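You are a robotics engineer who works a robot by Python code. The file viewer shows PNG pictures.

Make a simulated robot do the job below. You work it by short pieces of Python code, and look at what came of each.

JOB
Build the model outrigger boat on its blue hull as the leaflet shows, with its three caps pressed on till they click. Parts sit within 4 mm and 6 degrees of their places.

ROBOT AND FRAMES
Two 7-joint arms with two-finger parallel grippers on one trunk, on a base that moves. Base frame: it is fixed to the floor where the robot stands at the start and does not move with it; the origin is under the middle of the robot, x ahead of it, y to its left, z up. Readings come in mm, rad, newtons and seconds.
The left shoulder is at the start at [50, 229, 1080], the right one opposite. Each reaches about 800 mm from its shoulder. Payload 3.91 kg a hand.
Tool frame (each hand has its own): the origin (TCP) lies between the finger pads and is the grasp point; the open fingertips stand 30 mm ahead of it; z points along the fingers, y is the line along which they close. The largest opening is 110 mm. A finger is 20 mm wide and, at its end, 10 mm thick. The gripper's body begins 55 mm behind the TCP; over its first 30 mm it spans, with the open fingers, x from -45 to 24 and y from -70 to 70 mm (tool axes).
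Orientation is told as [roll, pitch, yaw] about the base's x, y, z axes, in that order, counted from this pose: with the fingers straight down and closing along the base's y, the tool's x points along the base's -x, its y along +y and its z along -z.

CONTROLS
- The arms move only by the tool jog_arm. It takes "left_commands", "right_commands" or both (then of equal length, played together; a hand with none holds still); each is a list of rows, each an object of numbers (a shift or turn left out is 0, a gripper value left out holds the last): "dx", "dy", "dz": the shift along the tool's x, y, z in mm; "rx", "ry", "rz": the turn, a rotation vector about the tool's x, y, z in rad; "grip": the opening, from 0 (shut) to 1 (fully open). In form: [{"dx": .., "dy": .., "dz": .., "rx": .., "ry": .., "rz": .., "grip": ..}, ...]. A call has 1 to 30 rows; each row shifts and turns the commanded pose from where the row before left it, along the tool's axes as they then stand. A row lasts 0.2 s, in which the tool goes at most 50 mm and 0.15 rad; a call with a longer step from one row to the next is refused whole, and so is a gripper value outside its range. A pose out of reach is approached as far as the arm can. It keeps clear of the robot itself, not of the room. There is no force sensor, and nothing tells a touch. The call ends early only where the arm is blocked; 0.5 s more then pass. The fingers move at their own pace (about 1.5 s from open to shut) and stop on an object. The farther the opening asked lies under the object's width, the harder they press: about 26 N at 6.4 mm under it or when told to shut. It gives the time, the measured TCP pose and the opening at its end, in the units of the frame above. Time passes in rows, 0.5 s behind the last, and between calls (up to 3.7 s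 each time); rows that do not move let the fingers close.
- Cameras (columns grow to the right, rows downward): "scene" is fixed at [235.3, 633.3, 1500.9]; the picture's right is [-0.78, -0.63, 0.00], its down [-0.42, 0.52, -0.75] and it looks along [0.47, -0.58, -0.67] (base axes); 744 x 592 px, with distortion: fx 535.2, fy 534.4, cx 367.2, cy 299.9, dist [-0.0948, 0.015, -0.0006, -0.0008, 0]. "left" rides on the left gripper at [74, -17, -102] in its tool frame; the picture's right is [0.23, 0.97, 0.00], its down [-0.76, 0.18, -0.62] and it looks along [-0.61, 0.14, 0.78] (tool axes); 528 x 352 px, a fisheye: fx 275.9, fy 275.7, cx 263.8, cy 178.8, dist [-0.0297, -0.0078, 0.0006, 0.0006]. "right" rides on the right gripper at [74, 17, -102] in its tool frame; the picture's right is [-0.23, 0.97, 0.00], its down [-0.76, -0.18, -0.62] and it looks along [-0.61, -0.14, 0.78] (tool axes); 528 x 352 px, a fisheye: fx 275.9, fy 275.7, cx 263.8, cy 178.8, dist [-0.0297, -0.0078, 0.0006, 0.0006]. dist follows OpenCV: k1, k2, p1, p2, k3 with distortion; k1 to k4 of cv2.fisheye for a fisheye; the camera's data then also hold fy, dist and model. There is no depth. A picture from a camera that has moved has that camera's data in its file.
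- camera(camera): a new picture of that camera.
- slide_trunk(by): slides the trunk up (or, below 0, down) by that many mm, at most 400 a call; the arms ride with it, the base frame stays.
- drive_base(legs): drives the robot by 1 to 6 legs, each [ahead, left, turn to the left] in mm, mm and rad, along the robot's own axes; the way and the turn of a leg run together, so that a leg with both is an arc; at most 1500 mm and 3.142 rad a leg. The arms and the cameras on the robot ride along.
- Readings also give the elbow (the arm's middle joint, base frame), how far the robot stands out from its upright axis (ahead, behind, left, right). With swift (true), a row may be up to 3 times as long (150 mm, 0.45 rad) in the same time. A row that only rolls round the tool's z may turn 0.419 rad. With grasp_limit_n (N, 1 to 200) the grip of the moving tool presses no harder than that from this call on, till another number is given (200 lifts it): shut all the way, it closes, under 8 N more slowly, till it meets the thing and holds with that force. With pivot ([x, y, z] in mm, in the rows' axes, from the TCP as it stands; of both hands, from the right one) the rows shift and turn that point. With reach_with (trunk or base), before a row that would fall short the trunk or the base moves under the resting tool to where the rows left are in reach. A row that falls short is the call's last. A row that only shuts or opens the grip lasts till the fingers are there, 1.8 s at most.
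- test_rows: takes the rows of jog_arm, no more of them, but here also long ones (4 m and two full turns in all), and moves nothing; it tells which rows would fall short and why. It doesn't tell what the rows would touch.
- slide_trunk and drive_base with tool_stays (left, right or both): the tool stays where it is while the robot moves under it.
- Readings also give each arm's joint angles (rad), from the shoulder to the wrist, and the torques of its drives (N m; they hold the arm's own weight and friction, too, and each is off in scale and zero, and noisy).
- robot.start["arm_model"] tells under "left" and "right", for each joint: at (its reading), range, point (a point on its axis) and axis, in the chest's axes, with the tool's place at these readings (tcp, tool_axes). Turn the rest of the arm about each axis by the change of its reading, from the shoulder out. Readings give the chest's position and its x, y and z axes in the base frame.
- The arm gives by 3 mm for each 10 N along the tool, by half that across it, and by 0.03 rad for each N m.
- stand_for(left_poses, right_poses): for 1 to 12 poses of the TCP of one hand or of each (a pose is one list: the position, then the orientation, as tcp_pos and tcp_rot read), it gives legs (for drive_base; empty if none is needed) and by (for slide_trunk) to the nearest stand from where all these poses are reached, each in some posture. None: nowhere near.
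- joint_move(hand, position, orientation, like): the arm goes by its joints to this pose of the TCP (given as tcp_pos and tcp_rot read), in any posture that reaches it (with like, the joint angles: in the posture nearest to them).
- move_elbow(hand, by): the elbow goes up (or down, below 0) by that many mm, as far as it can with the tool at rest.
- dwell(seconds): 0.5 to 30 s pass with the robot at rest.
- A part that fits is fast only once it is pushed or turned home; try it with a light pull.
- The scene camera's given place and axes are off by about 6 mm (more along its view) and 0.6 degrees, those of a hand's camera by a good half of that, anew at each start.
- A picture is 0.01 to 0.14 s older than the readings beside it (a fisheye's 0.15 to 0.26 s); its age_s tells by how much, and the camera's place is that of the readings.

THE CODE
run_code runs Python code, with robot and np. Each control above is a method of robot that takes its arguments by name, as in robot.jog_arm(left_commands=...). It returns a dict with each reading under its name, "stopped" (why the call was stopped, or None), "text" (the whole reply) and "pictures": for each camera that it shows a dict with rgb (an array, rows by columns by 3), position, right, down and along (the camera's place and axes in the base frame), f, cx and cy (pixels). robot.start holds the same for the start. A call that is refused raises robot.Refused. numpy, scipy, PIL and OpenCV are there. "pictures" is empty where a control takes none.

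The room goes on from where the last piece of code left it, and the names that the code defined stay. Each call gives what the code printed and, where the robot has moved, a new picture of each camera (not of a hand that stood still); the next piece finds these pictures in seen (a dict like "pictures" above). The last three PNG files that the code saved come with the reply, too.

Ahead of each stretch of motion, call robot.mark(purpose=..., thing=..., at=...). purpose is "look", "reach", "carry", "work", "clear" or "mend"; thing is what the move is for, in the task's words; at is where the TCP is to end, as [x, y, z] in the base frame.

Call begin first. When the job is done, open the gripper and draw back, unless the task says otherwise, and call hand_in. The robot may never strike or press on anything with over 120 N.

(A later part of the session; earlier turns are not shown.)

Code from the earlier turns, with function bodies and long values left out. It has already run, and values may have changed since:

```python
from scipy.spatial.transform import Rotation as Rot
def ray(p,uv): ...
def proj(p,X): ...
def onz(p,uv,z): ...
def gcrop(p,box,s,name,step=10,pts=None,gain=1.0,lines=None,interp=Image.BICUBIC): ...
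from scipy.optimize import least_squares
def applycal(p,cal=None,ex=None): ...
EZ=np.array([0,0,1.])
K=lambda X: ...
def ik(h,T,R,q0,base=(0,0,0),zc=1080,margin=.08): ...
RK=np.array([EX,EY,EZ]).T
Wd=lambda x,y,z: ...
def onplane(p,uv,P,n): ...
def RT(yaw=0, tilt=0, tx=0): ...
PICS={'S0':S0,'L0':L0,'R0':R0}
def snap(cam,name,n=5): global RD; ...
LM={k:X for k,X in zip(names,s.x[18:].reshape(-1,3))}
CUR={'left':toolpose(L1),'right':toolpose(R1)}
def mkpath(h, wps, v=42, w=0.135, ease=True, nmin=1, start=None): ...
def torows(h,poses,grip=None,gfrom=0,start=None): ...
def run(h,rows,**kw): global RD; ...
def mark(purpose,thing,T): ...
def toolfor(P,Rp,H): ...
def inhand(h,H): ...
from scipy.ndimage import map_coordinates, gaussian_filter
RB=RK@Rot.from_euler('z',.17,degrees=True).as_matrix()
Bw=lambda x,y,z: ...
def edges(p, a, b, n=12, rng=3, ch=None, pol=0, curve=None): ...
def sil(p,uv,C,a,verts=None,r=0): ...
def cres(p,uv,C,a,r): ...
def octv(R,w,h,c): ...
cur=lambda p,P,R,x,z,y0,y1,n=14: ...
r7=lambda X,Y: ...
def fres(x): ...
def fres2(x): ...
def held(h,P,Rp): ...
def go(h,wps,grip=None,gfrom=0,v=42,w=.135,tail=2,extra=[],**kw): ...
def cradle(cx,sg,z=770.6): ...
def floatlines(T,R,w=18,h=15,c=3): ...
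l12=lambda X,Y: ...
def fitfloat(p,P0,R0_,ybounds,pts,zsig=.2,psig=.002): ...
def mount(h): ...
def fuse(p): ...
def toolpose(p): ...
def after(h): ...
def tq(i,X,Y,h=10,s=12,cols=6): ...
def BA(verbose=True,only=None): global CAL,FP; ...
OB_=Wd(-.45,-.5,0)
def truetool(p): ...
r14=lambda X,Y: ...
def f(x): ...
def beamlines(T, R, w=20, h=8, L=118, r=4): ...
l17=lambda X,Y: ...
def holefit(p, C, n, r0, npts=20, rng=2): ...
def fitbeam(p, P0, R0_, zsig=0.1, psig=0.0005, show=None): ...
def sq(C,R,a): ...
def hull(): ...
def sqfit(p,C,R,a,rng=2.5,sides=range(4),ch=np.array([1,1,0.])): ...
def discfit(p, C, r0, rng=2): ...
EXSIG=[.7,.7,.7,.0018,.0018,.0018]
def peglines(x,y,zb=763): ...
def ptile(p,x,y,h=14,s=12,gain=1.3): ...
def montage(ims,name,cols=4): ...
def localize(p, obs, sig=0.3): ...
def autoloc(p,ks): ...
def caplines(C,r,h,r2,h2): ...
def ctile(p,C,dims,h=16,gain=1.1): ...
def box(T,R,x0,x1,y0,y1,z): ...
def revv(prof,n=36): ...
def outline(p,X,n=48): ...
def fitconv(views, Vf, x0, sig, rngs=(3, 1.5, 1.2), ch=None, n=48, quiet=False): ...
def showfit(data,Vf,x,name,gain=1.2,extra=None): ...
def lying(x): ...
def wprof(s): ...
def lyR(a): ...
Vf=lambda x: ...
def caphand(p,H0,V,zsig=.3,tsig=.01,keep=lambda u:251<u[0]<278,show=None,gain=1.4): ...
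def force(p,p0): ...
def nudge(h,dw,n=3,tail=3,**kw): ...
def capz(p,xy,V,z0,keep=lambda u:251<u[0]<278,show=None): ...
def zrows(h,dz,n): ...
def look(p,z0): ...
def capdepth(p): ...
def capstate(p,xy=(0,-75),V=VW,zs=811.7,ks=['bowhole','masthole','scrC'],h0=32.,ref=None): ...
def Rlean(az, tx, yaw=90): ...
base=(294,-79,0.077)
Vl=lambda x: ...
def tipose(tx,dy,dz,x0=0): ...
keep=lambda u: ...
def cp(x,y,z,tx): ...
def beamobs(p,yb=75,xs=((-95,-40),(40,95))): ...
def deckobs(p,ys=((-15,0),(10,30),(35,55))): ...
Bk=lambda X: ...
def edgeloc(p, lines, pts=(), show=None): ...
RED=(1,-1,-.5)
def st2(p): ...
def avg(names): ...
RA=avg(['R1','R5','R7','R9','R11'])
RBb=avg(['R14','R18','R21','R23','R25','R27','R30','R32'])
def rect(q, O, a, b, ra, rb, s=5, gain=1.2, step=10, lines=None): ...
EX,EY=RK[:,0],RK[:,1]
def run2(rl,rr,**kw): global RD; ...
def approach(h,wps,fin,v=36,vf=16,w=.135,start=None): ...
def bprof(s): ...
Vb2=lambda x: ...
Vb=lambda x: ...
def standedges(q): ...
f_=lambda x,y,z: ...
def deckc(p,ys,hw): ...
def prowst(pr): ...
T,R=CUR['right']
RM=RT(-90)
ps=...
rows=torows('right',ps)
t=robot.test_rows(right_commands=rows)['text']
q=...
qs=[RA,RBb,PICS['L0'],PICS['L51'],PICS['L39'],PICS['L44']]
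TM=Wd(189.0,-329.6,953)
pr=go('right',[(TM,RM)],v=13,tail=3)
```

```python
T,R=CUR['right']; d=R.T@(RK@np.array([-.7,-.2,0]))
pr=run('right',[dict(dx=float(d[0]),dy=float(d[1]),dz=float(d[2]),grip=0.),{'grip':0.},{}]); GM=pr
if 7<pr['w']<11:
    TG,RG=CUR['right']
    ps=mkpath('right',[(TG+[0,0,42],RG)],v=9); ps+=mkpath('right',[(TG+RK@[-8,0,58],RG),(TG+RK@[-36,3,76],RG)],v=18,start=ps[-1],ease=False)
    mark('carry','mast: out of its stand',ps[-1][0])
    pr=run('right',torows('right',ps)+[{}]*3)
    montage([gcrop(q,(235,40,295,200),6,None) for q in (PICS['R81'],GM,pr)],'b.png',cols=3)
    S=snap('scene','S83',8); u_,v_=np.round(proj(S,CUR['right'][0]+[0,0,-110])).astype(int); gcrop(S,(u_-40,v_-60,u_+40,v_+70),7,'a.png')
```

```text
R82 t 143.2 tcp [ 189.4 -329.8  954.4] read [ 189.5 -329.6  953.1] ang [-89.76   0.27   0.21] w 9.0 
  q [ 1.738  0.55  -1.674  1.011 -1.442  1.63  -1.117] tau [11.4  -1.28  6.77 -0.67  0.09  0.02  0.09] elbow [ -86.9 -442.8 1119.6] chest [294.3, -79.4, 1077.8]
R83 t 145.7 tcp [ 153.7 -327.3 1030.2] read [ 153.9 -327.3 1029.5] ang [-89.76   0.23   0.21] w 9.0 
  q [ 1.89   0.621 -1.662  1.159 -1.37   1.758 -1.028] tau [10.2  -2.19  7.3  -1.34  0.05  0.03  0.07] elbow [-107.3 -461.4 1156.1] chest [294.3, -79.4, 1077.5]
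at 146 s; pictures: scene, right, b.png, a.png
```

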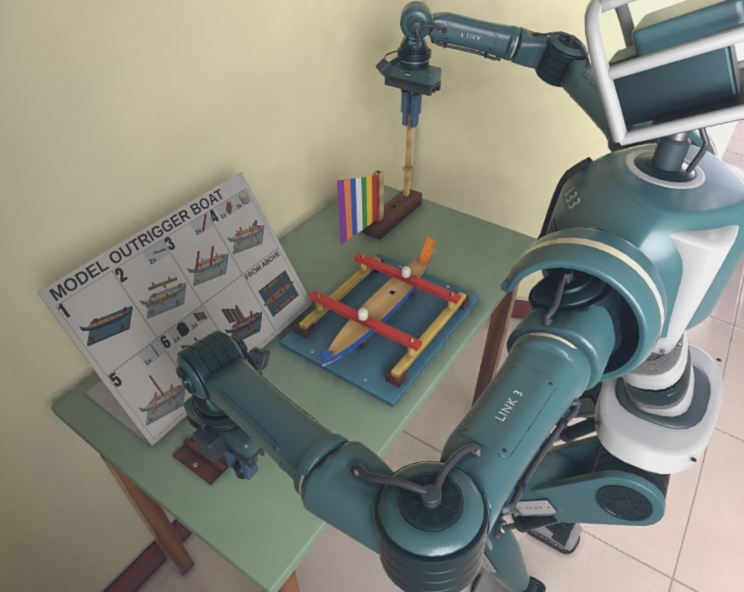

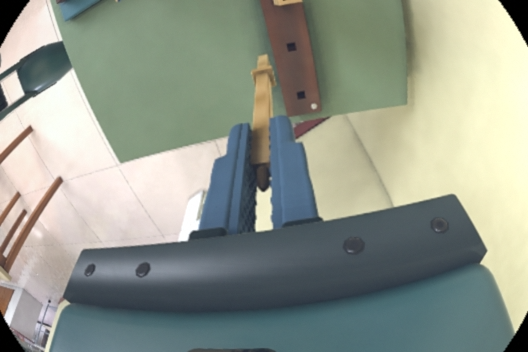

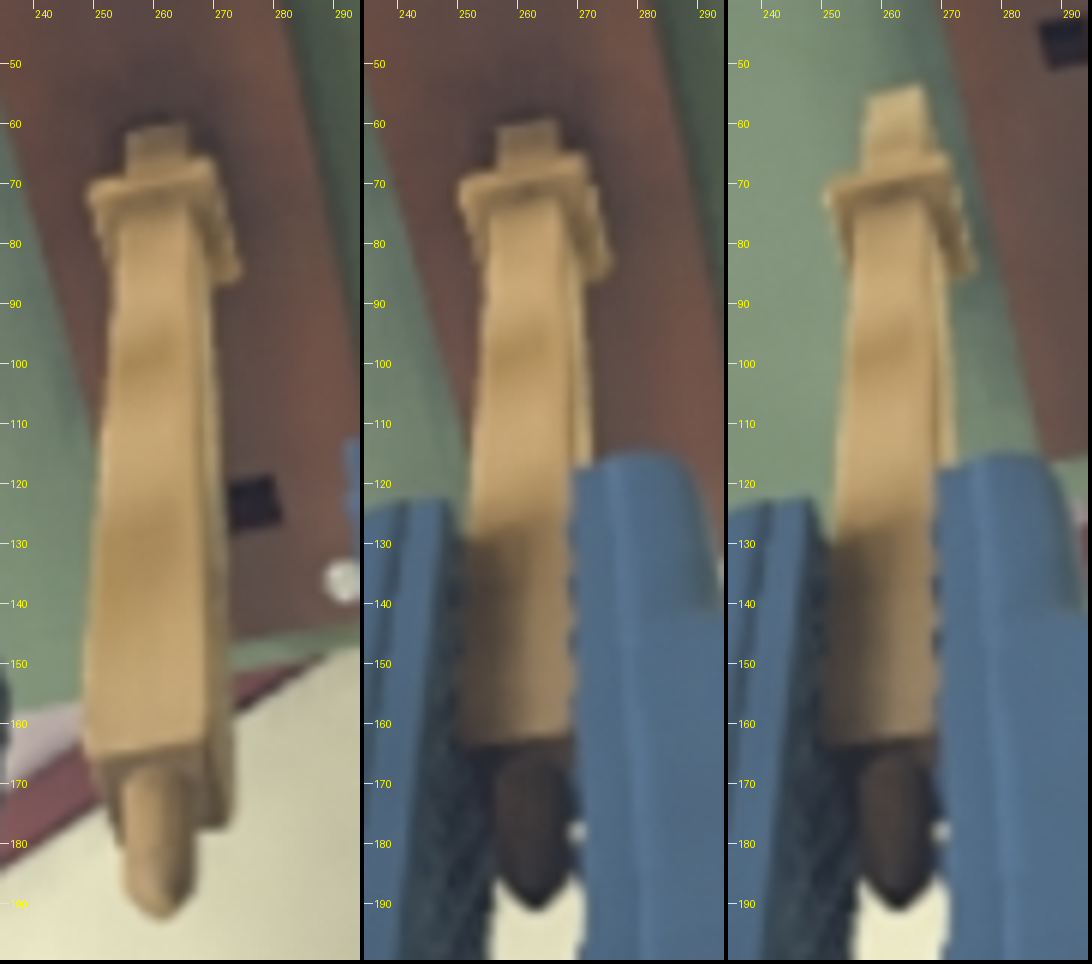

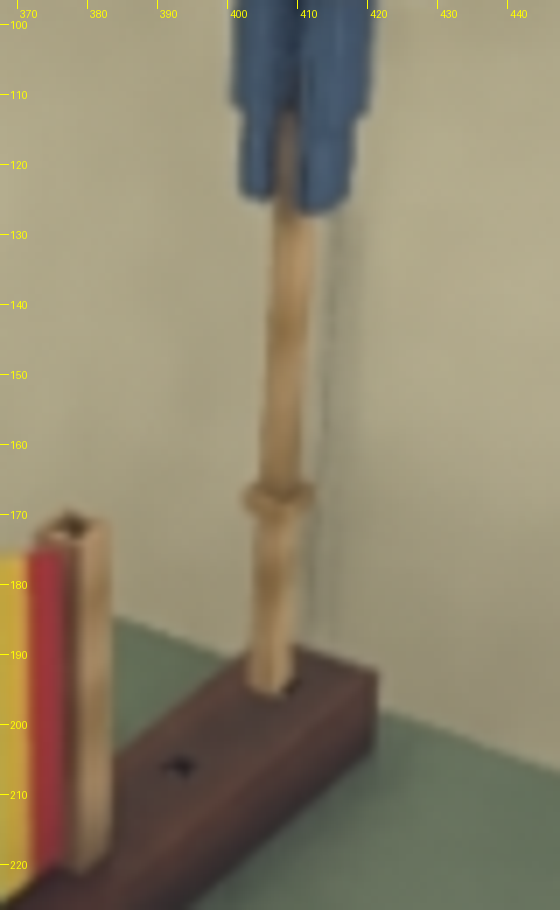

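```python
def tooledge(q,a,b,ch,zt=None,n=6,rng=2.5):
    e=edges(q,a,b,n=n,rng=rng,ch=np.array(ch,float)); T,R=truetool(q) if 'ex' in q else toolpose(q)
    return e,((onplane(q,e,T+zt*R[:,2],R[:,2])-T)@R if zt is not None else None)
T,R=toolpose(GM); print(K(T))
for n in('R81','R82'):
    q=PICS[n]; T,R=toolpose(q); v=60.7 if n=='R81' else 60.0
    e=edges(q,(257.5,v+.4),(264.5,v-.6),n=6,rng=2.5,ch=np.array([1,1,0.])); X=onz(q,e,773); print(n,'face at stand top',K(X.mean(0)),'tool',((X-T)@R).mean(0).round(2))
c,a=sqfit(pr,Wd(189,-329,773),RK,10.8,ch=np.array([1,0,0.])); c2,a2=sqfit(pr,Wd(189,-399.8,773),RK,10.8,ch=np.array([1,0,0.])); print(K(c),a,K(c2),a2)
# foot in R83
e,_=tooledge(pr,(259,55.4),(265,54.2),(1,0,-1)); print('foot edge px',e.mean(0))
T,R=toolpose(pr)
for zt in(200,205,210,215): print(zt,((onplane(pr,e,T+zt*R[:,2],R[:,2])-T)@R).mean(0).round(2), 'scene',proj(S,T+zt*R[:,2]).round(1))
print('scene socket',proj(S,Wd(190.3,-330,773)),'scene collar',proj(S,T+137*R[:,2]),'tips',proj(S,T+30*R[:,2]))
for nm,a_,b_,zt in[('L foot',(257.4,57),(256.8,64),192),('R foot',(266.8,55.5),(268.2,63),192),('L shaft',(254.8,85),(252.3,115),75),('R shaft',(270.2,90),(272,112),75)]:
    e2,_=tooledge(pr,a_,b_,(1,0,-1)); d=ray(pr,e2)@R; o=(pr['position']-T)@R
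    for xf in(5,-5):
        X=o+d*((xf-o[0])/d[:,0])[:,None]; print(nm,xf,X[[0,-1]].round(2).tolist())
```

```text
[ 189.4 -329.8  954.4]
R81 face at stand top [ 188.8 -323.8  773. ] tool [  3.85  -1.92 181.16]
R82 face at stand top [ 188.5 -324.9  773. ] tool [  4.31  -1.78 181.41]
[ 189.3 -330.   773. ] 11.013875486828484 [ 189.4 -399.8  773. ] 10.774957915583958
foot edge px [261.9673  54.6365]
200 [  5.79  -0.6  200.  ] scene [405.8 191. ]
205 [  4.69  -0.9  205.  ] scene [405.6 192.8]
210 [  3.6  -1.2 210. ] scene [405.5 194.6]
215 [  2.5  -1.5 215. ] scene [405.4 196.4]
scene socket [393.1745 206.0112] scene collar [407.2195 167.4379] tips [409.8852 123.98  ]
L foot 5 [[5.0, -5.26, 196.04], [5.0, -5.53, 165.83]]
L foot -5 [[-5.0, -8.67, 240.55], [-5.0, -8.98, 205.76]]
R foot 5 [[5.0, 5.05, 193.87], [5.0, 6.32, 159.98]]
R foot -5 [[-5.0, 3.2, 238.04], [-5.0, 4.66, 199.02]]
L shaft 5 [[5.0, -5.59, 102.02], [5.0, -5.19, 48.06]]
L shaft -5 [[-5.0, -9.05, 132.27], [-5.0, -8.59, 70.12]]
R shaft 5 [[5.0, 6.59, 83.42], [5.0, 6.53, 46.54]]
R shaft -5 [[-5.0, 4.98, 110.84], [-5.0, 4.92, 68.37]]
at 146 s; pictures: none, as the robot has not moved
```

```python
Rin=Rot.from_rotvec([0.001,-0.0045,0]).as_matrix()@RM.T@RK; print((Rin[:,2]).round(4))
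HM=(np.array([-.85,-.3,208.5]),Rin)
f_=lambda x,y,z:toolfor(Bw(x,y,z),RB,HM)
ps=approach('right',[f_(138,-295,836),f_(95,-170,852),f_(45,-60,850),f_(3,-26,834)],f_(0,-25,815),v=34,vf=10)
rows=torows('right',ps); t=robot.test_rows(right_commands=rows)['text']; print(len(rows),t)
if 'every row is in reach' in t:
    mark('carry','mast: to its hole in the deck',f_(0,-25,773)[0])
    pr=run('right',rows+[{}]*3)
    P,Q=inhand('right',HM); print(Bk(P))
    gcrop(pr,(0,0,528,352),2,'a.png',step=50,pts=proj(pr,[LM[k] for k in['scrC','scrD']]))
    gcrop(pr,(235,25,295,95),12,'b.png',step=10,lines=[proj(pr,sq(LM['masthole'],RB,10.7)),proj(pr,sq(P,Q,10))])
```

```text
[ 0.0045  0.001  -1.    ]
14 every row is in reach
R84 t 149.2 tcp [  -0.2  -24.3 1023.1] read [  -0.2  -23.6 1022.9] ang [-89.86  -0.01   0.41] w 9.0 
  q [ 1.925  0.122 -1.567  1.513 -1.222  1.63  -0.171] tau [ 9.13  2.44  7.97 -2.26  0.11  0.09  0.08] elbow [ -69.2 -315.8 1188. ] chest [294.6, -79.0, 1079.3]
[ -0.16 -23.14 814.6 ]
at 149 s; pictures: scene, right, a.png, b.png
```

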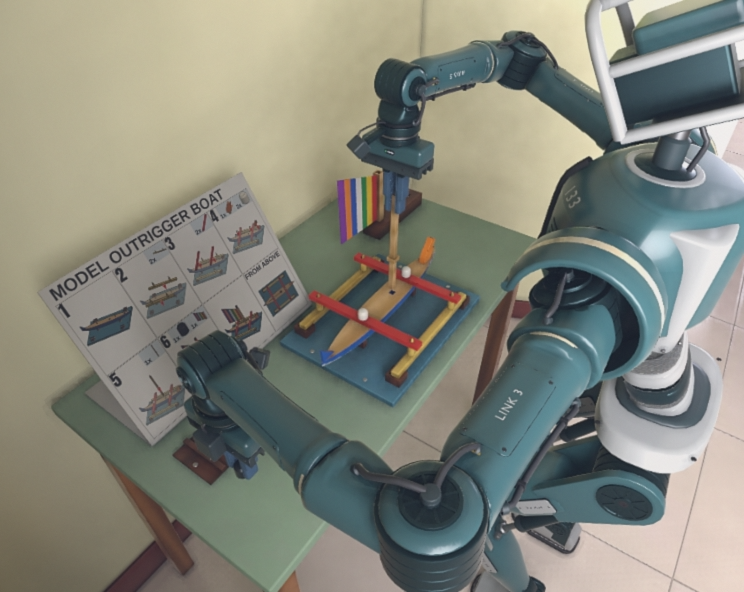

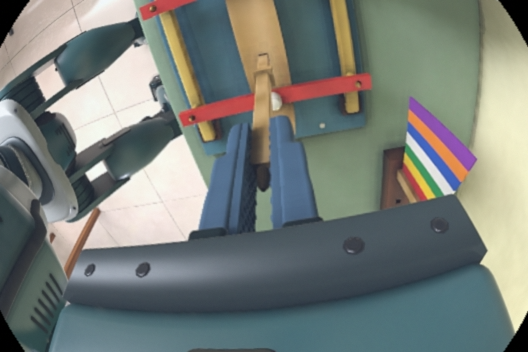

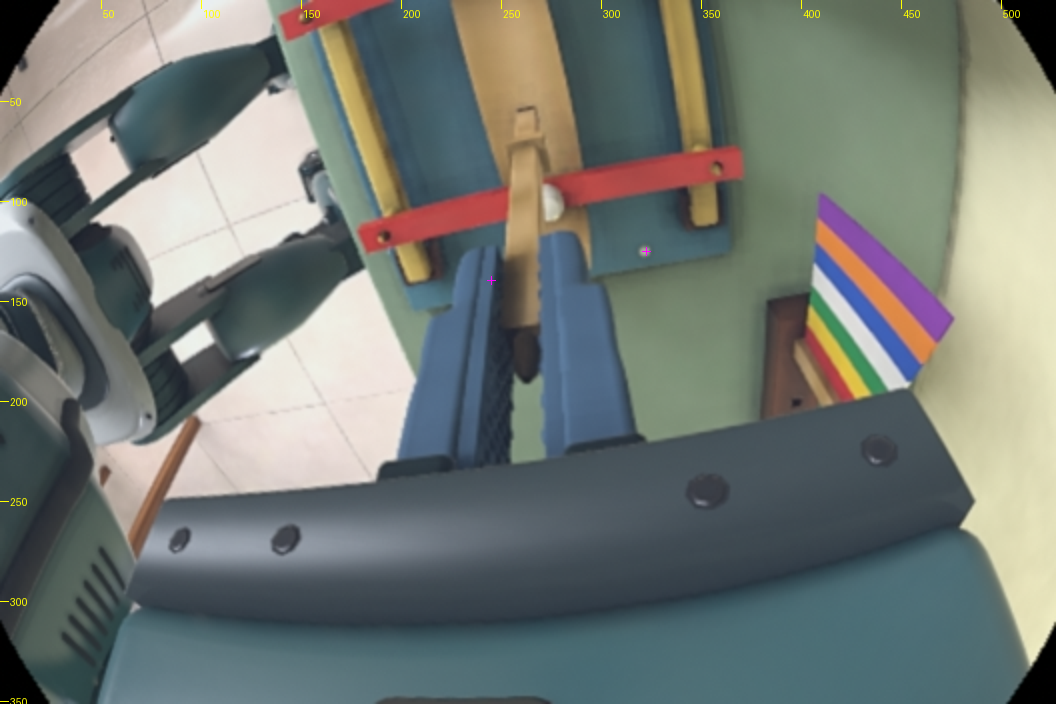

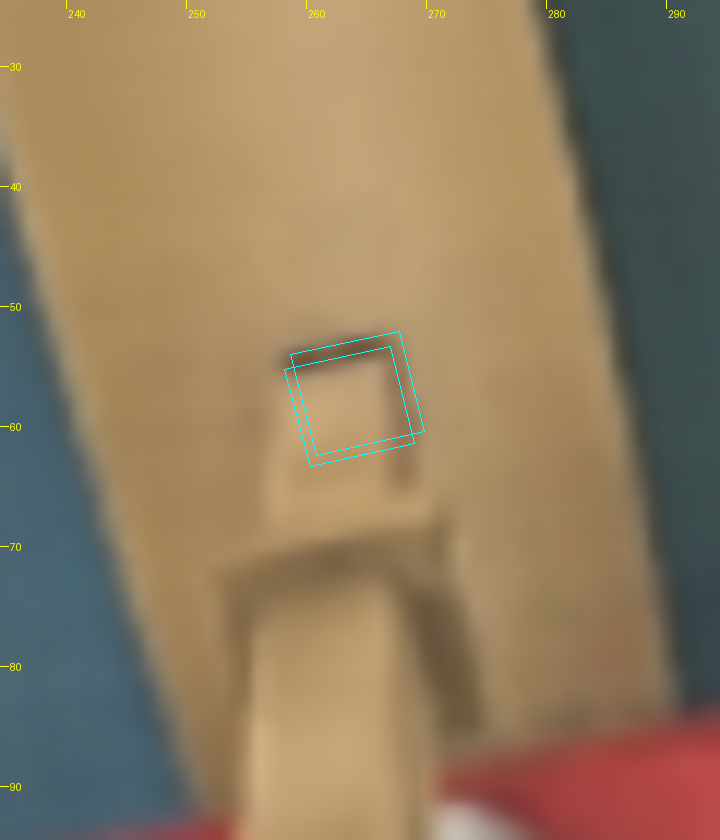

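```python
for n in['L39','L51','L50']: print(n,beamobs(PICS[n],-75,xs=((-95,-45),))[0])
print('R76',beamobs(PICS['R76'],-75,xs=((-95,-40),)))
print('now',beamobs(pr,-75),deckobs(pr,((-60,-40),(-30,-10),(0,25))))
def blines(y0,sl=0): return [(Bw(x0,y0+sl*x0+s,810.8),Bw(x1,y0+sl*x1+s,810.8),RED,3) for x0,x1 in((-95,-30),(30,95)) for s in(9.7,)]
DK=[(Bw(s*26.05,-20,801.05),Bw(s*26,22,801.05),(1,0,0),3) for s in(-1,1)]
def mastloc(p):
    for itn in range(2):
        uv=discfit(p,LM['scrC'],3.8)[0]
        E=[edges(p,0,0,curve=proj(p,np.linspace(A,B,10)),rng=rng,ch=np.array(ch,float)) for A,B,ch,rng in DK]
        def f(e):
            q=applycal(p,None,e); r=[(proj(q,LM['scrC'])-uv)/.25]
            X=[((onz(q,x,801.05)-OB_)@RB)[:,0] for x in E]; r.append((X[0]+X[1])/2/.3)
            return np.r_[np.concatenate(r),e/EXSIG]
        s=least_squares(f,np.zeros(6),x_scale=[1,1,1,.002,.002,.002]); applycal(p,None,s.x); p['ex']=s.x
    CUR['right']=truetool(p); print('loc',(RK.T@p['R0']@s.x[:3]).round(2),np.degrees(s.x[3:]).round(2),s.fun[:2].round(1))
def holeline(p):
    # dark strip between the hole's aft edge and the foot, as a profile along B-y on the deck plane
    ys=np.arange(-26,-14,.25); pts=np.array([[Bw(x,y,801.05) for x in np.linspace(-3,3,7)] for y in ys]); uv=proj(p,pts.reshape(-1,3))
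    g=map_coordinates(p['rgb'][...,0].astype(float),[uv[:,1],uv[:,0]],order=3).reshape(len(ys),-1).mean(1); return ys,g
mastloc(pr); P,Q=inhand('right',HM); print('foot',Bk(P),Rot.from_matrix(RB.T@Q).as_rotvec(degrees=True).round(2),Bk(LM['masthole']))
print(beamobs(pr,-75),deckobs(pr,((-60,-40),(-30,-10),(0,25))))
ys,g=holeline(pr); print(np.c_[ys,g.round()][::2].tolist()); print('foot edge on deck plane',Bk(onz(pr,np.array([261.97,54.64]),801.05)))
```

```text
L39 [-84.14 -65.93]
L51 [-84.04 -65.88]
L50 [-84.06 -65.85]
R76 (array([-86.19, -66.04]), array([-121.68,  121.56]))
now (array([-84.2 , -62.9 , -83.9 , -62.84]), array([-122.28,  121.52])) [[-26.58  24.43]
 [-27.15  25.24]
 [-27.01  25.33]]
loc [0.47 0.07 0.02] [0.02 0.08 0.  ] [ 0.4 -0.1]
foot [  0.72 -23.03 814.59] [0.16 0.   0.02] [  0.11 -25.06 801.04]
(array([-84.07, -62.86, -83.76, -62.76]), array([-121.3 ,  122.38])) [[-25.66  25.35]
 [-26.26  26.13]
 [-26.14  26.2 ]]
[[-26.0, 194.0], [-25.5, 194.0], [-25.0, 193.0], [-24.5, 191.0], [-24.0, 189.0], [-23.5, 187.0], [-23.0, 182.0], [-22.5, 172.0], [-22.0, 154.0], [-21.5, 133.0], [-21.0, 117.0], [-20.5, 112.0], [-20.0, 118.0], [-19.5, 133.0], [-19.0, 151.0], [-18.5, 165.0], [-18.0, 173.0], [-17.5, 176.0], [-17.0, 178.0], [-16.5, 180.0], [-16.0, 182.0], [-15.5, 184.0], [-15.0, 186.0], [-14.5, 187.0]]
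foot edge on deck plane [ -0.89 -21.14 801.05]
at 149 s; pictures: none, as the robot has not moved
```

```python
pr=nudge('right',RB@np.array([-.6,-1.9,-9.]),n=3,tail=3)
def mastst(pr):
    mastloc(pr); P,Q=inhand('right',HM); print('foot',Bk(P),Rot.from_matrix(RB.T@Q).as_rotvec(degrees=True).round(2)); 
    ys,g=holeline(pr); w=np.clip(np.median(np.r_[g[:6],g[-10:]])-8-g,0,None); print('strip',(w@ys/max(w.sum(),1)).round(2),(w.sum()*.25/130).round(2),'foot edge',Bk(onz(pr,np.array([261.97,54.64]),801.05))[1]); return Bk(P)
b=mastst(pr); FR=pr; P,Q=inhand('right',HM)
gcrop(pr,(235,25,295,95),12,'b.png',step=10)
```

```text
R85 t 150.5 tcp [  -0.1  -26.6 1013.1] read [   0.9  -26.6 1012.9] ang [-89.81  -0.01   0.44] w 9.0 
  q [ 1.909  0.133 -1.578  1.534 -1.236  1.614 -0.164] tau [ 9.43  2.32  8.02 -2.19  0.08  0.03  0.11] elbow [ -67.6 -317.5 1182.5] chest [294.6, -79.0, 1079.3]
loc [ 0.17 -0.25  0.18] [-0.04  0.05 -0.  ] [0.3 0.2]
foot [  0.3  -25.8  804.84] [0.14 0.04 0.05]
strip -20.83 2.11 foot edge -21.85
at 151 s; pictures: scene, right, b.png
```

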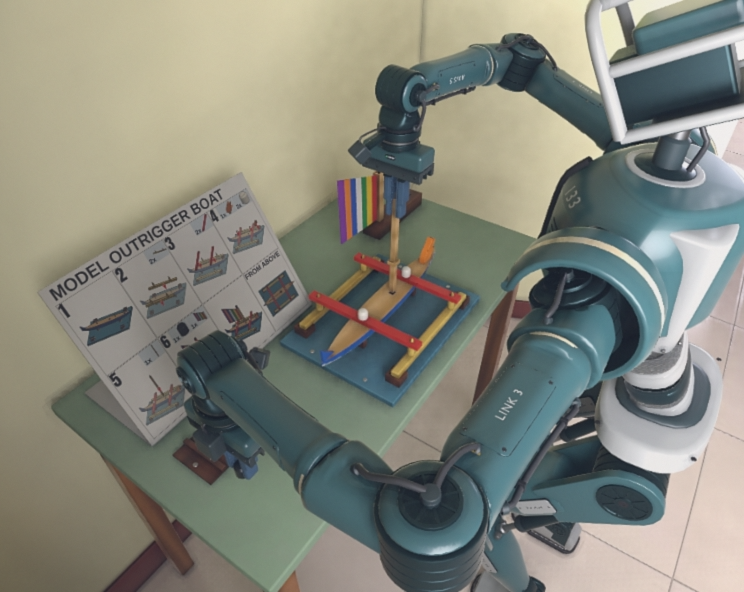

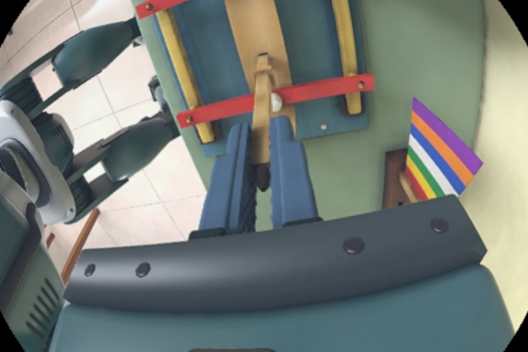

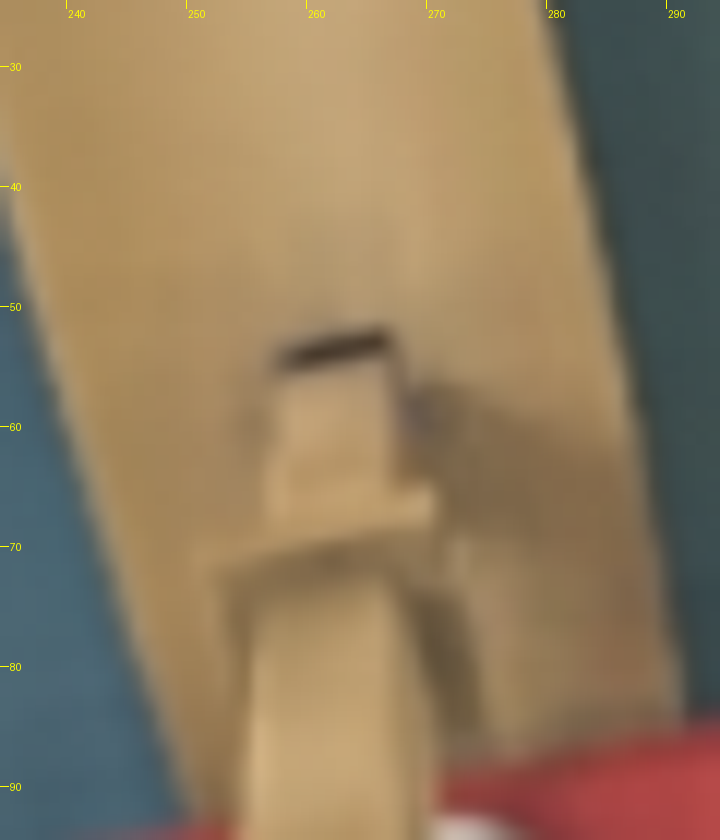

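```python
T,R=CUR['right']; d=R.T@(RB@np.array([-.2,.6,-1.]))
pr=run('right',[dict(dx=float(d[0]),dy=float(d[1]),dz=float(d[2]))]+zrows('right',-7.5,4)+[{}]*2); b=mastst(pr); print(force(pr,FR)[0])
montage([gcrop(q,(235,40,295,200),6,None) for q in (FR,pr)],'b.png',cols=3)
```

```text
R86 t 152.0 tcp [  -0.5  -25.2 1004.6] read [  -0.2  -25.  1003.5] ang [-89.84   0.01   0.44] w 9.0 
  q [ 1.895  0.133 -1.588  1.545 -1.248  1.599 -0.159] tau [ 9.24  2.56  8.15 -1.93  0.1   0.05  0.09] elbow [ -64.6 -320.8 1178.6] chest [294.6, -79.0, 1079.3]
loc [ 0.41 -0.4   0.17] [-0.06  0.05  0.04] [-0.1  0.4]
foot [  0.27 -24.71 796.34] [ 0.12  0.   -0.02]
strip -19.98 0.49 foot edge -18.95
[0.1 0.1 0.1]
at 152 s; pictures: scene, right, b.png
```

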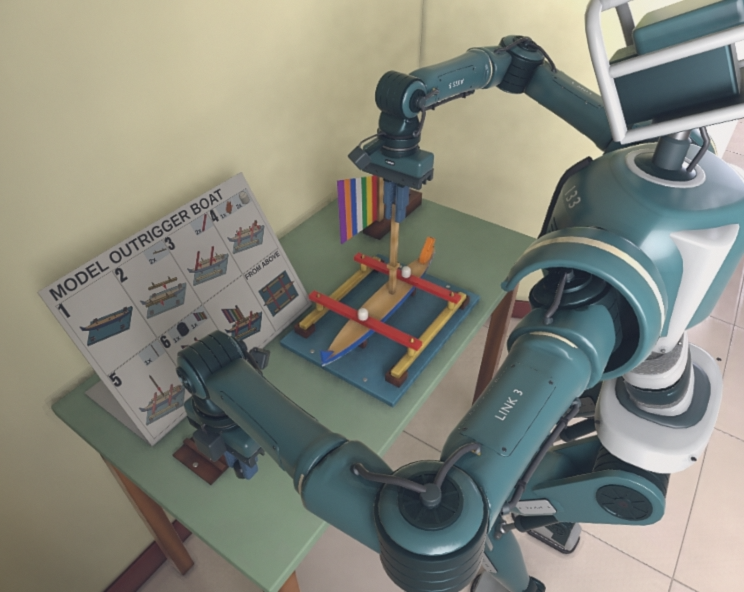

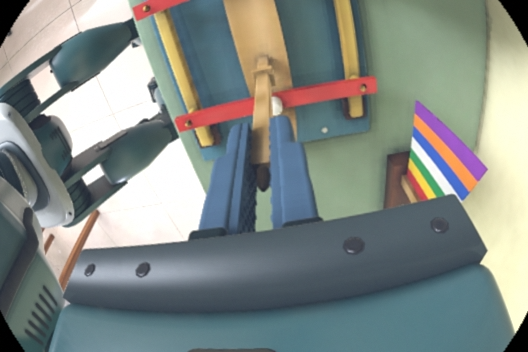

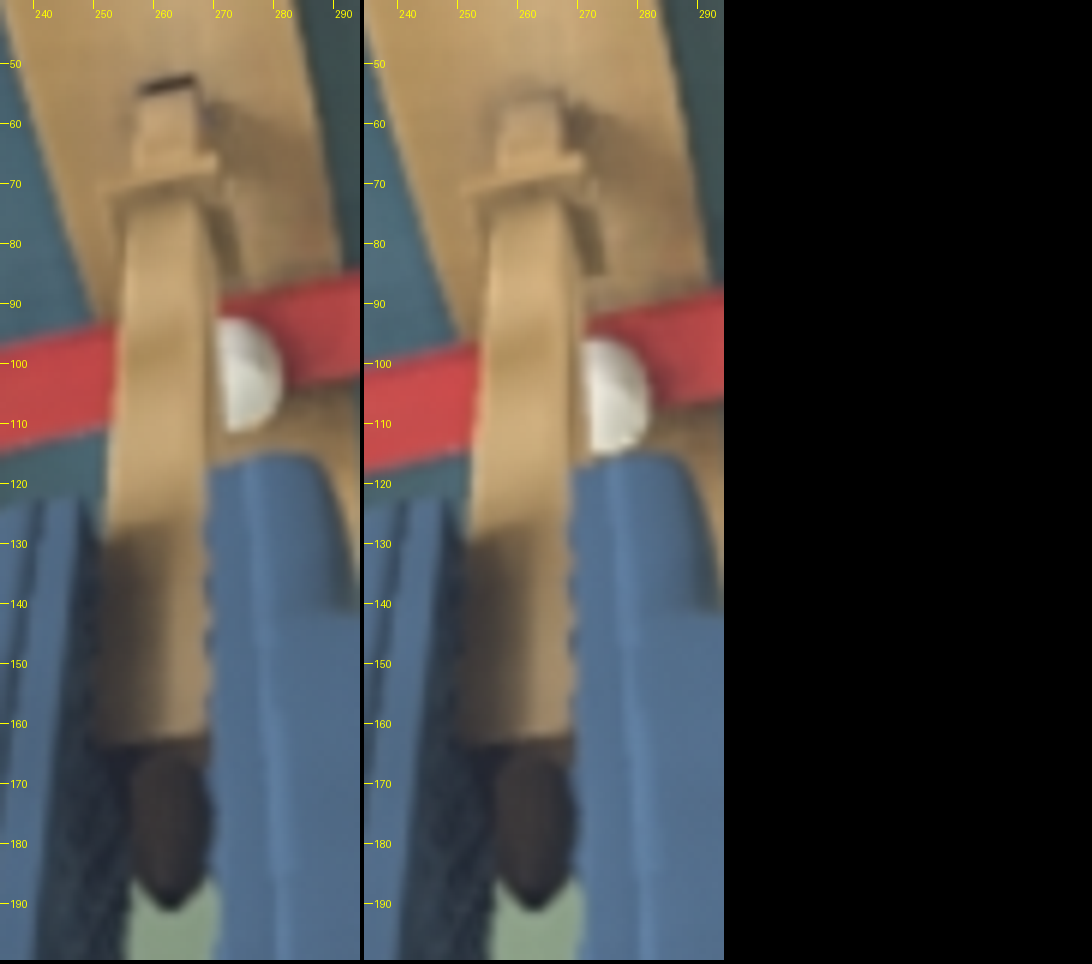

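```python
pr=run('right',zrows('right',-20,4)+zrows('right',-4,2)+[{}]*2); b=mastst(pr); print(force(pr,FR)[0])
```

```text
R87 t 153.7 tcp [ -0.3 -25.8 981.6] read [  0.5 -25.  981.6] ang [-89.83   0.03   0.41] w 9.0 
  q [ 1.861  0.136 -1.614  1.571 -1.283  1.56  -0.145] tau [ 8.79  0.96  7.26 -1.53  0.08  0.02  0.12] elbow [ -62.1 -321.3 1169.6] chest [294.5, -79.0, 1079.3]
loc [ 0.21 -0.1   0.13] [-0.01  0.05 -0.  ] [0.3 0. ]
foot [  0.31 -24.92 773.29] [ 0.13 -0.01  0.03]
strip -21.42 0.75 foot edge -14.27
[ 0.1 -0.1  2.5]
at 154 s; pictures: scene, right
```

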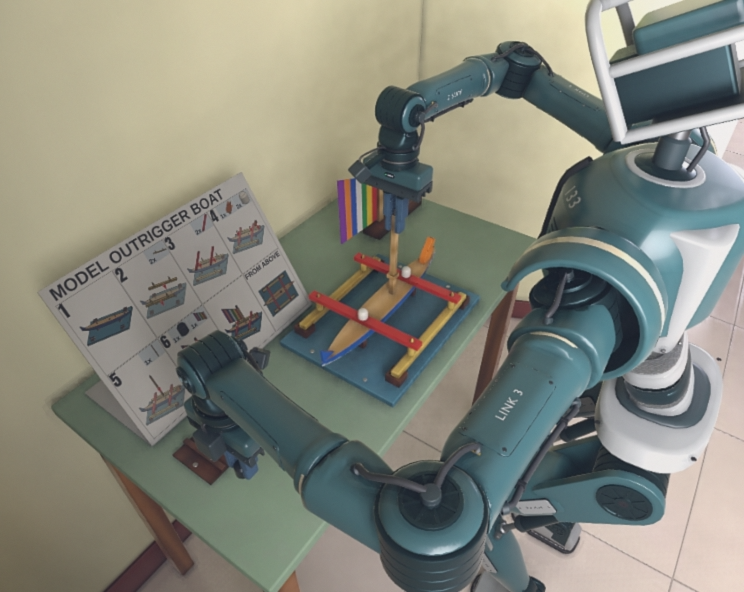

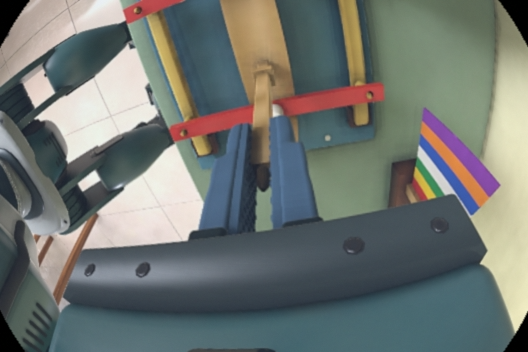

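```python
T,R=CUR['right']; MS=pr
mark('clear','mast',T+[0,0,62])
pr=run('right',[{'grip':0.35}]+torows('right',mkpath('right',[(T+[0,0,62],R)],v=22))+[{}]*2)
mastloc(pr)
def rectB(q,z,ra=(-20,20),rb=(-50,0),s=8,gain=1.1): return rect(q,Bw(0,0,z),RB[:,0],RB[:,1],ra,rb,s=s,gain=gain,step=5)
montage([rectB(pr,z) for z in(848.5,983,995)],'a.png',cols=3)
```

```text
R88 t 155.7 tcp [  -1.2  -25.8 1042.7] read [  -0.7  -26.1 1042. ] ang [-89.9   -0.     0.41] w 37.9 
  q [ 1.948  0.122 -1.538  1.489 -1.203  1.67  -0.18 ] tau [ 8.56  1.77  7.58 -2.02  0.05 -0.08  0.11] elbow [ -71.6 -319.8 1195.1] chest [294.6, -79.0, 1079.3]
loc [ 1.03 -0.55 -0.29] [-0.05 -0.03  0.19] [-2.5  0.9]
at 156 s; pictures: scene, right, a.png
```

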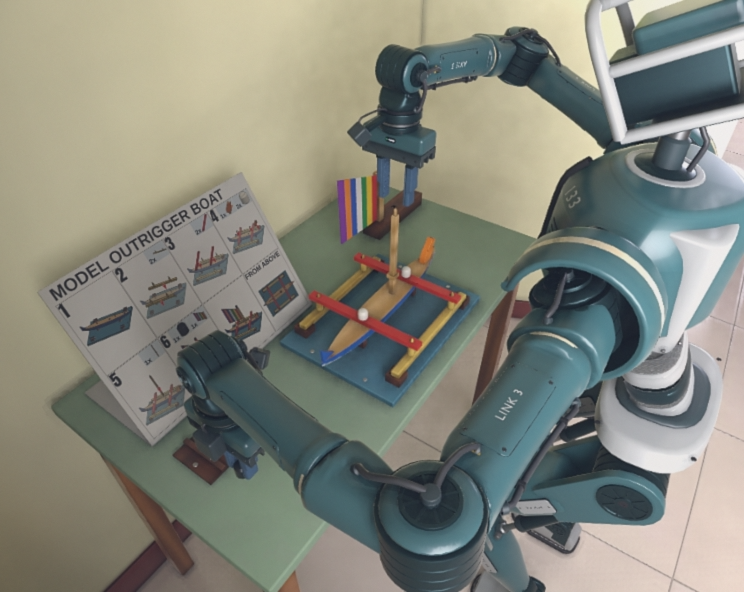

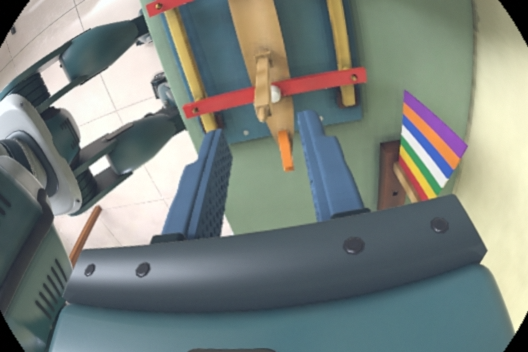

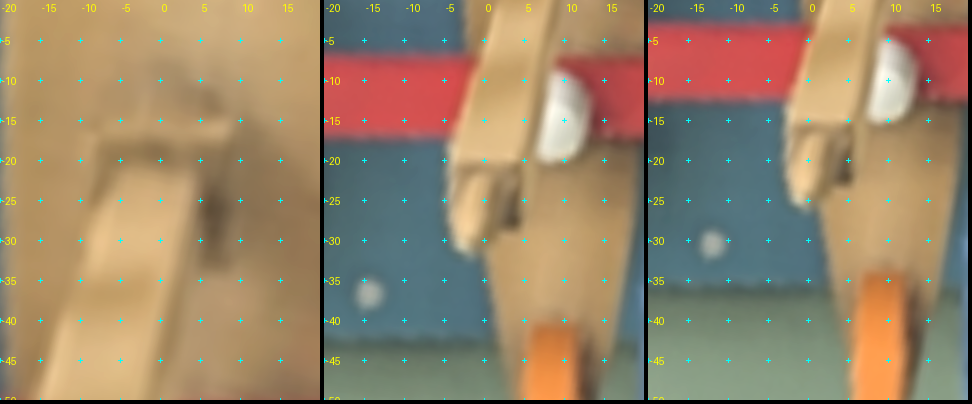

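```python
def mastloc(p,ks=('scrC',),dk=None):
    dk=dk or DK
    for itn in range(2):
        U=[discfit(p,LM[k],3.8)[0] for k in ks]
        E=[edges(p,0,0,curve=proj(p,np.linspace(A,B,10)),rng=rng,ch=np.array(ch,float)) for A,B,ch,rng in dk]
        def f(e):
            q=applycal(p,None,e); r=[(proj(q,LM[k])-uv)/.25 for k,uv in zip(ks,U)]
            X=[((onz(q,x,801.05)-OB_)@RB)[:,0] for x in E]; r.append((X[0]+X[1])/2/.3)
            return np.r_[np.concatenate(r),e/EXSIG]
        s=least_squares(f,np.zeros(6),x_scale=[1,1,1,.002,.002,.002]); applycal(p,None,s.x); p['ex']=s.x
    CUR[p['cam']]=truetool(p); print('loc',(RK.T@p['R0']@s.x[:3]).round(2),np.degrees(s.x[3:]).round(2),s.fun[:2*len(ks)].round(1))
applycal(pr); mastloc(pr,('scrD',)); MT88=pr
montage([rectB(pr,z,s=12,ra=(-15,15),rb=(-40,-10)) for z in(983,995)],'a.png',cols=3)
ps=approach('right',[(Wd(85,-150,1040),RM),(Wd(175,-250,1000),RM),(Wd(189,-257.5,968),RM)],(Wd(189,-257.5,946),RM),v=36,vf=12)
mark('reach','sail',ps[-1][0])
pr=run('right',torows('right',ps)+[{}]*3); print(RK.T@(CUR['right'][0]-ps[-1][0]))
gcrop(pr,(200,0,330,150),7,'b.png',step=10)
montage([rect(pr,Wd(0,0,z),EX,EY,(165,215),(-285,-215),s=8,gain=1.1,step=5) for z in (773,902)],'c.png',cols=4)
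```

```text
loc [ 0.84 -0.36  0.15] [-0.04  0.1   0.05] [0.  0.3]
R89 t 159.0 tcp [ 187.4 -256.5  946.8] read [ 187.7 -255.7  946.3] ang [-89.83  -0.19  -0.21] w 37.9 
  q [ 1.721  0.419 -1.67   1.016 -1.436  1.618 -0.983] tau [11.36  0.45  6.93 -0.58  0.1   0.04  0.1 ] elbow [ -73.8 -406.  1120.6] chest [294.2, -80.1, 1079.6]
[-1.6089  0.9743  0.8204]
at 159 s; pictures: scene, right, a.png, b.png, c.png
```

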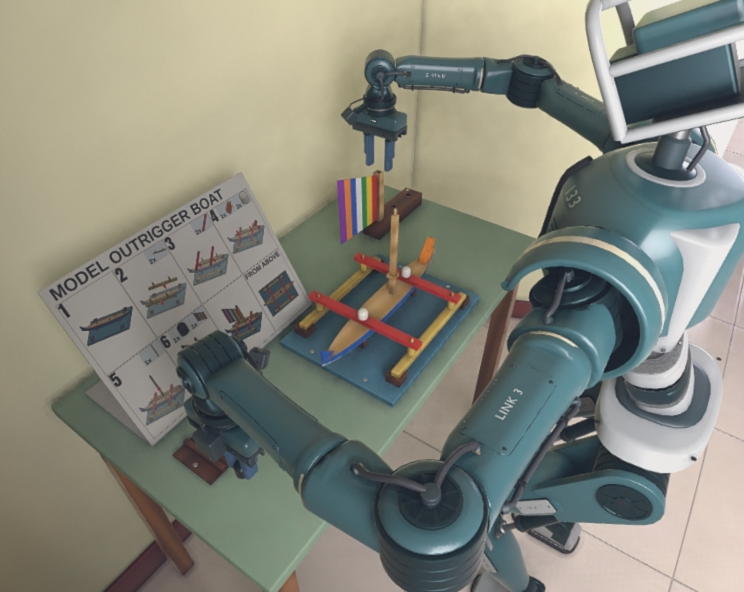

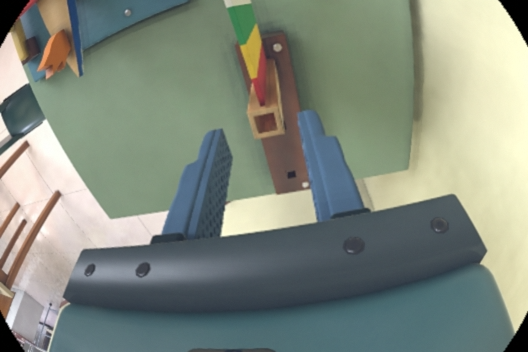

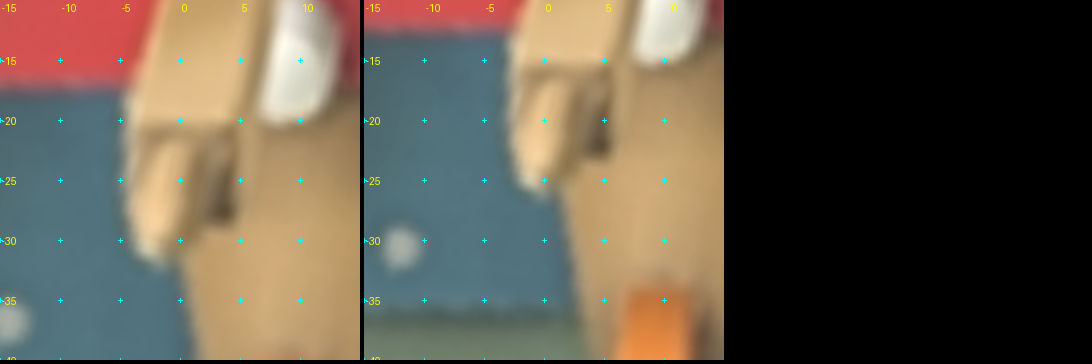

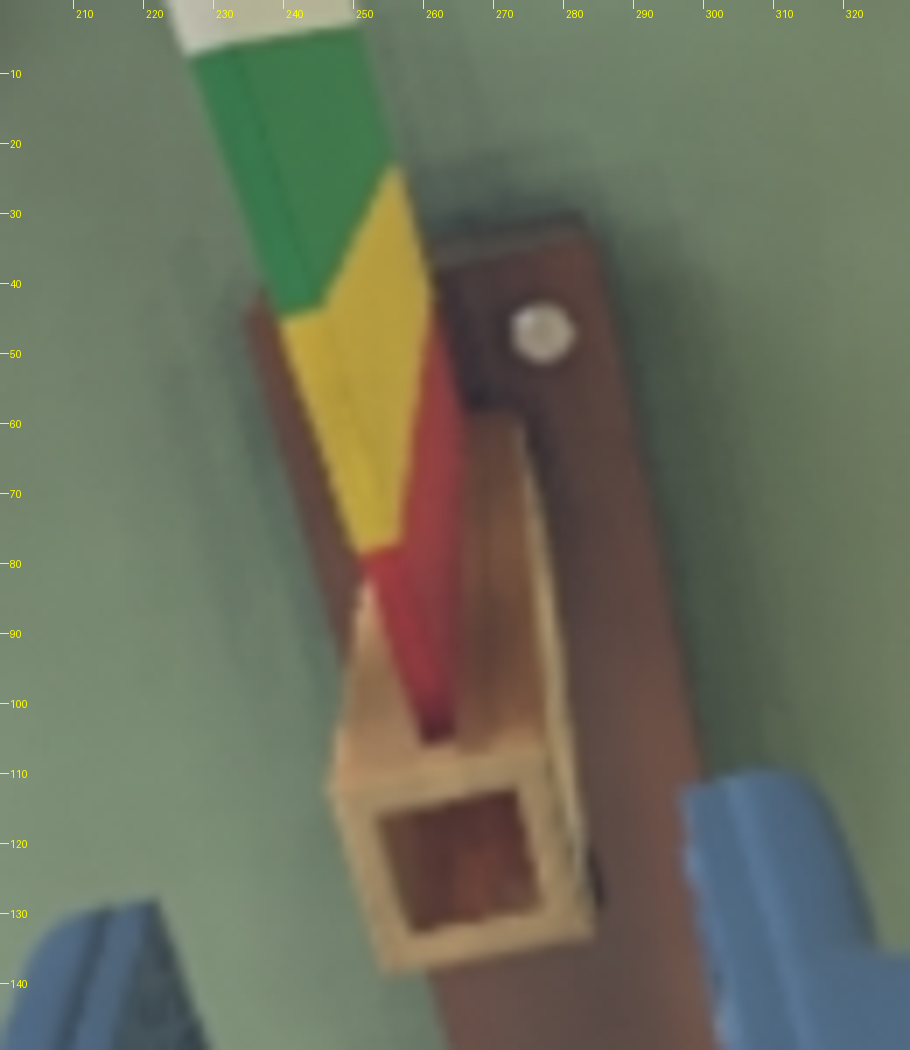

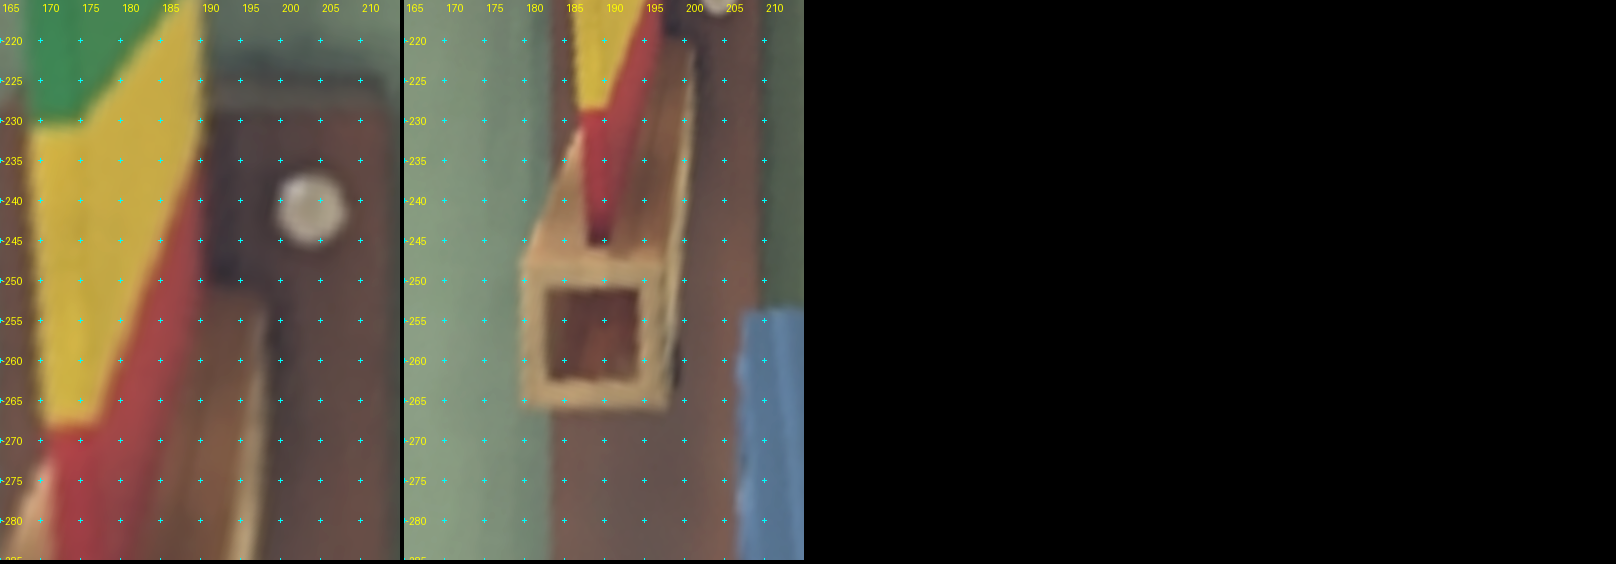

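```python
RS=RT(-90,0,-1.5); TS=Wd(188.6,-257.3,882)
mark('reach','sail',TS)
pr=go('right',[(TS,RS)],v=14,tail=3)
montage([rect(pr,Wd(0,0,z),EX,EY,(165,215),(-285,-215),s=8,gain=1.1,step=5) for z in (773,902)],'c.png',cols=2)
```

```text
R90 t 160.9 tcp [ 188.7 -257.8  880.9] read [ 188.5 -258.   880.7] ang [-90.32  -0.09  -1.38] w 37.9 
  q [ 1.621  0.419 -1.705  1.03  -1.492  1.511 -0.96 ] tau [11.88  0.68  6.84 -0.53  0.11  0.07  0.11] elbow [ -71.5 -407.2 1092.4] chest [294.2, -80.1, 1079.6]
  err [ 0.08 -0.54 -1.1 ] [ 0.12  0.08 -0.32]
at 161 s; pictures: scene, right, c.png
```

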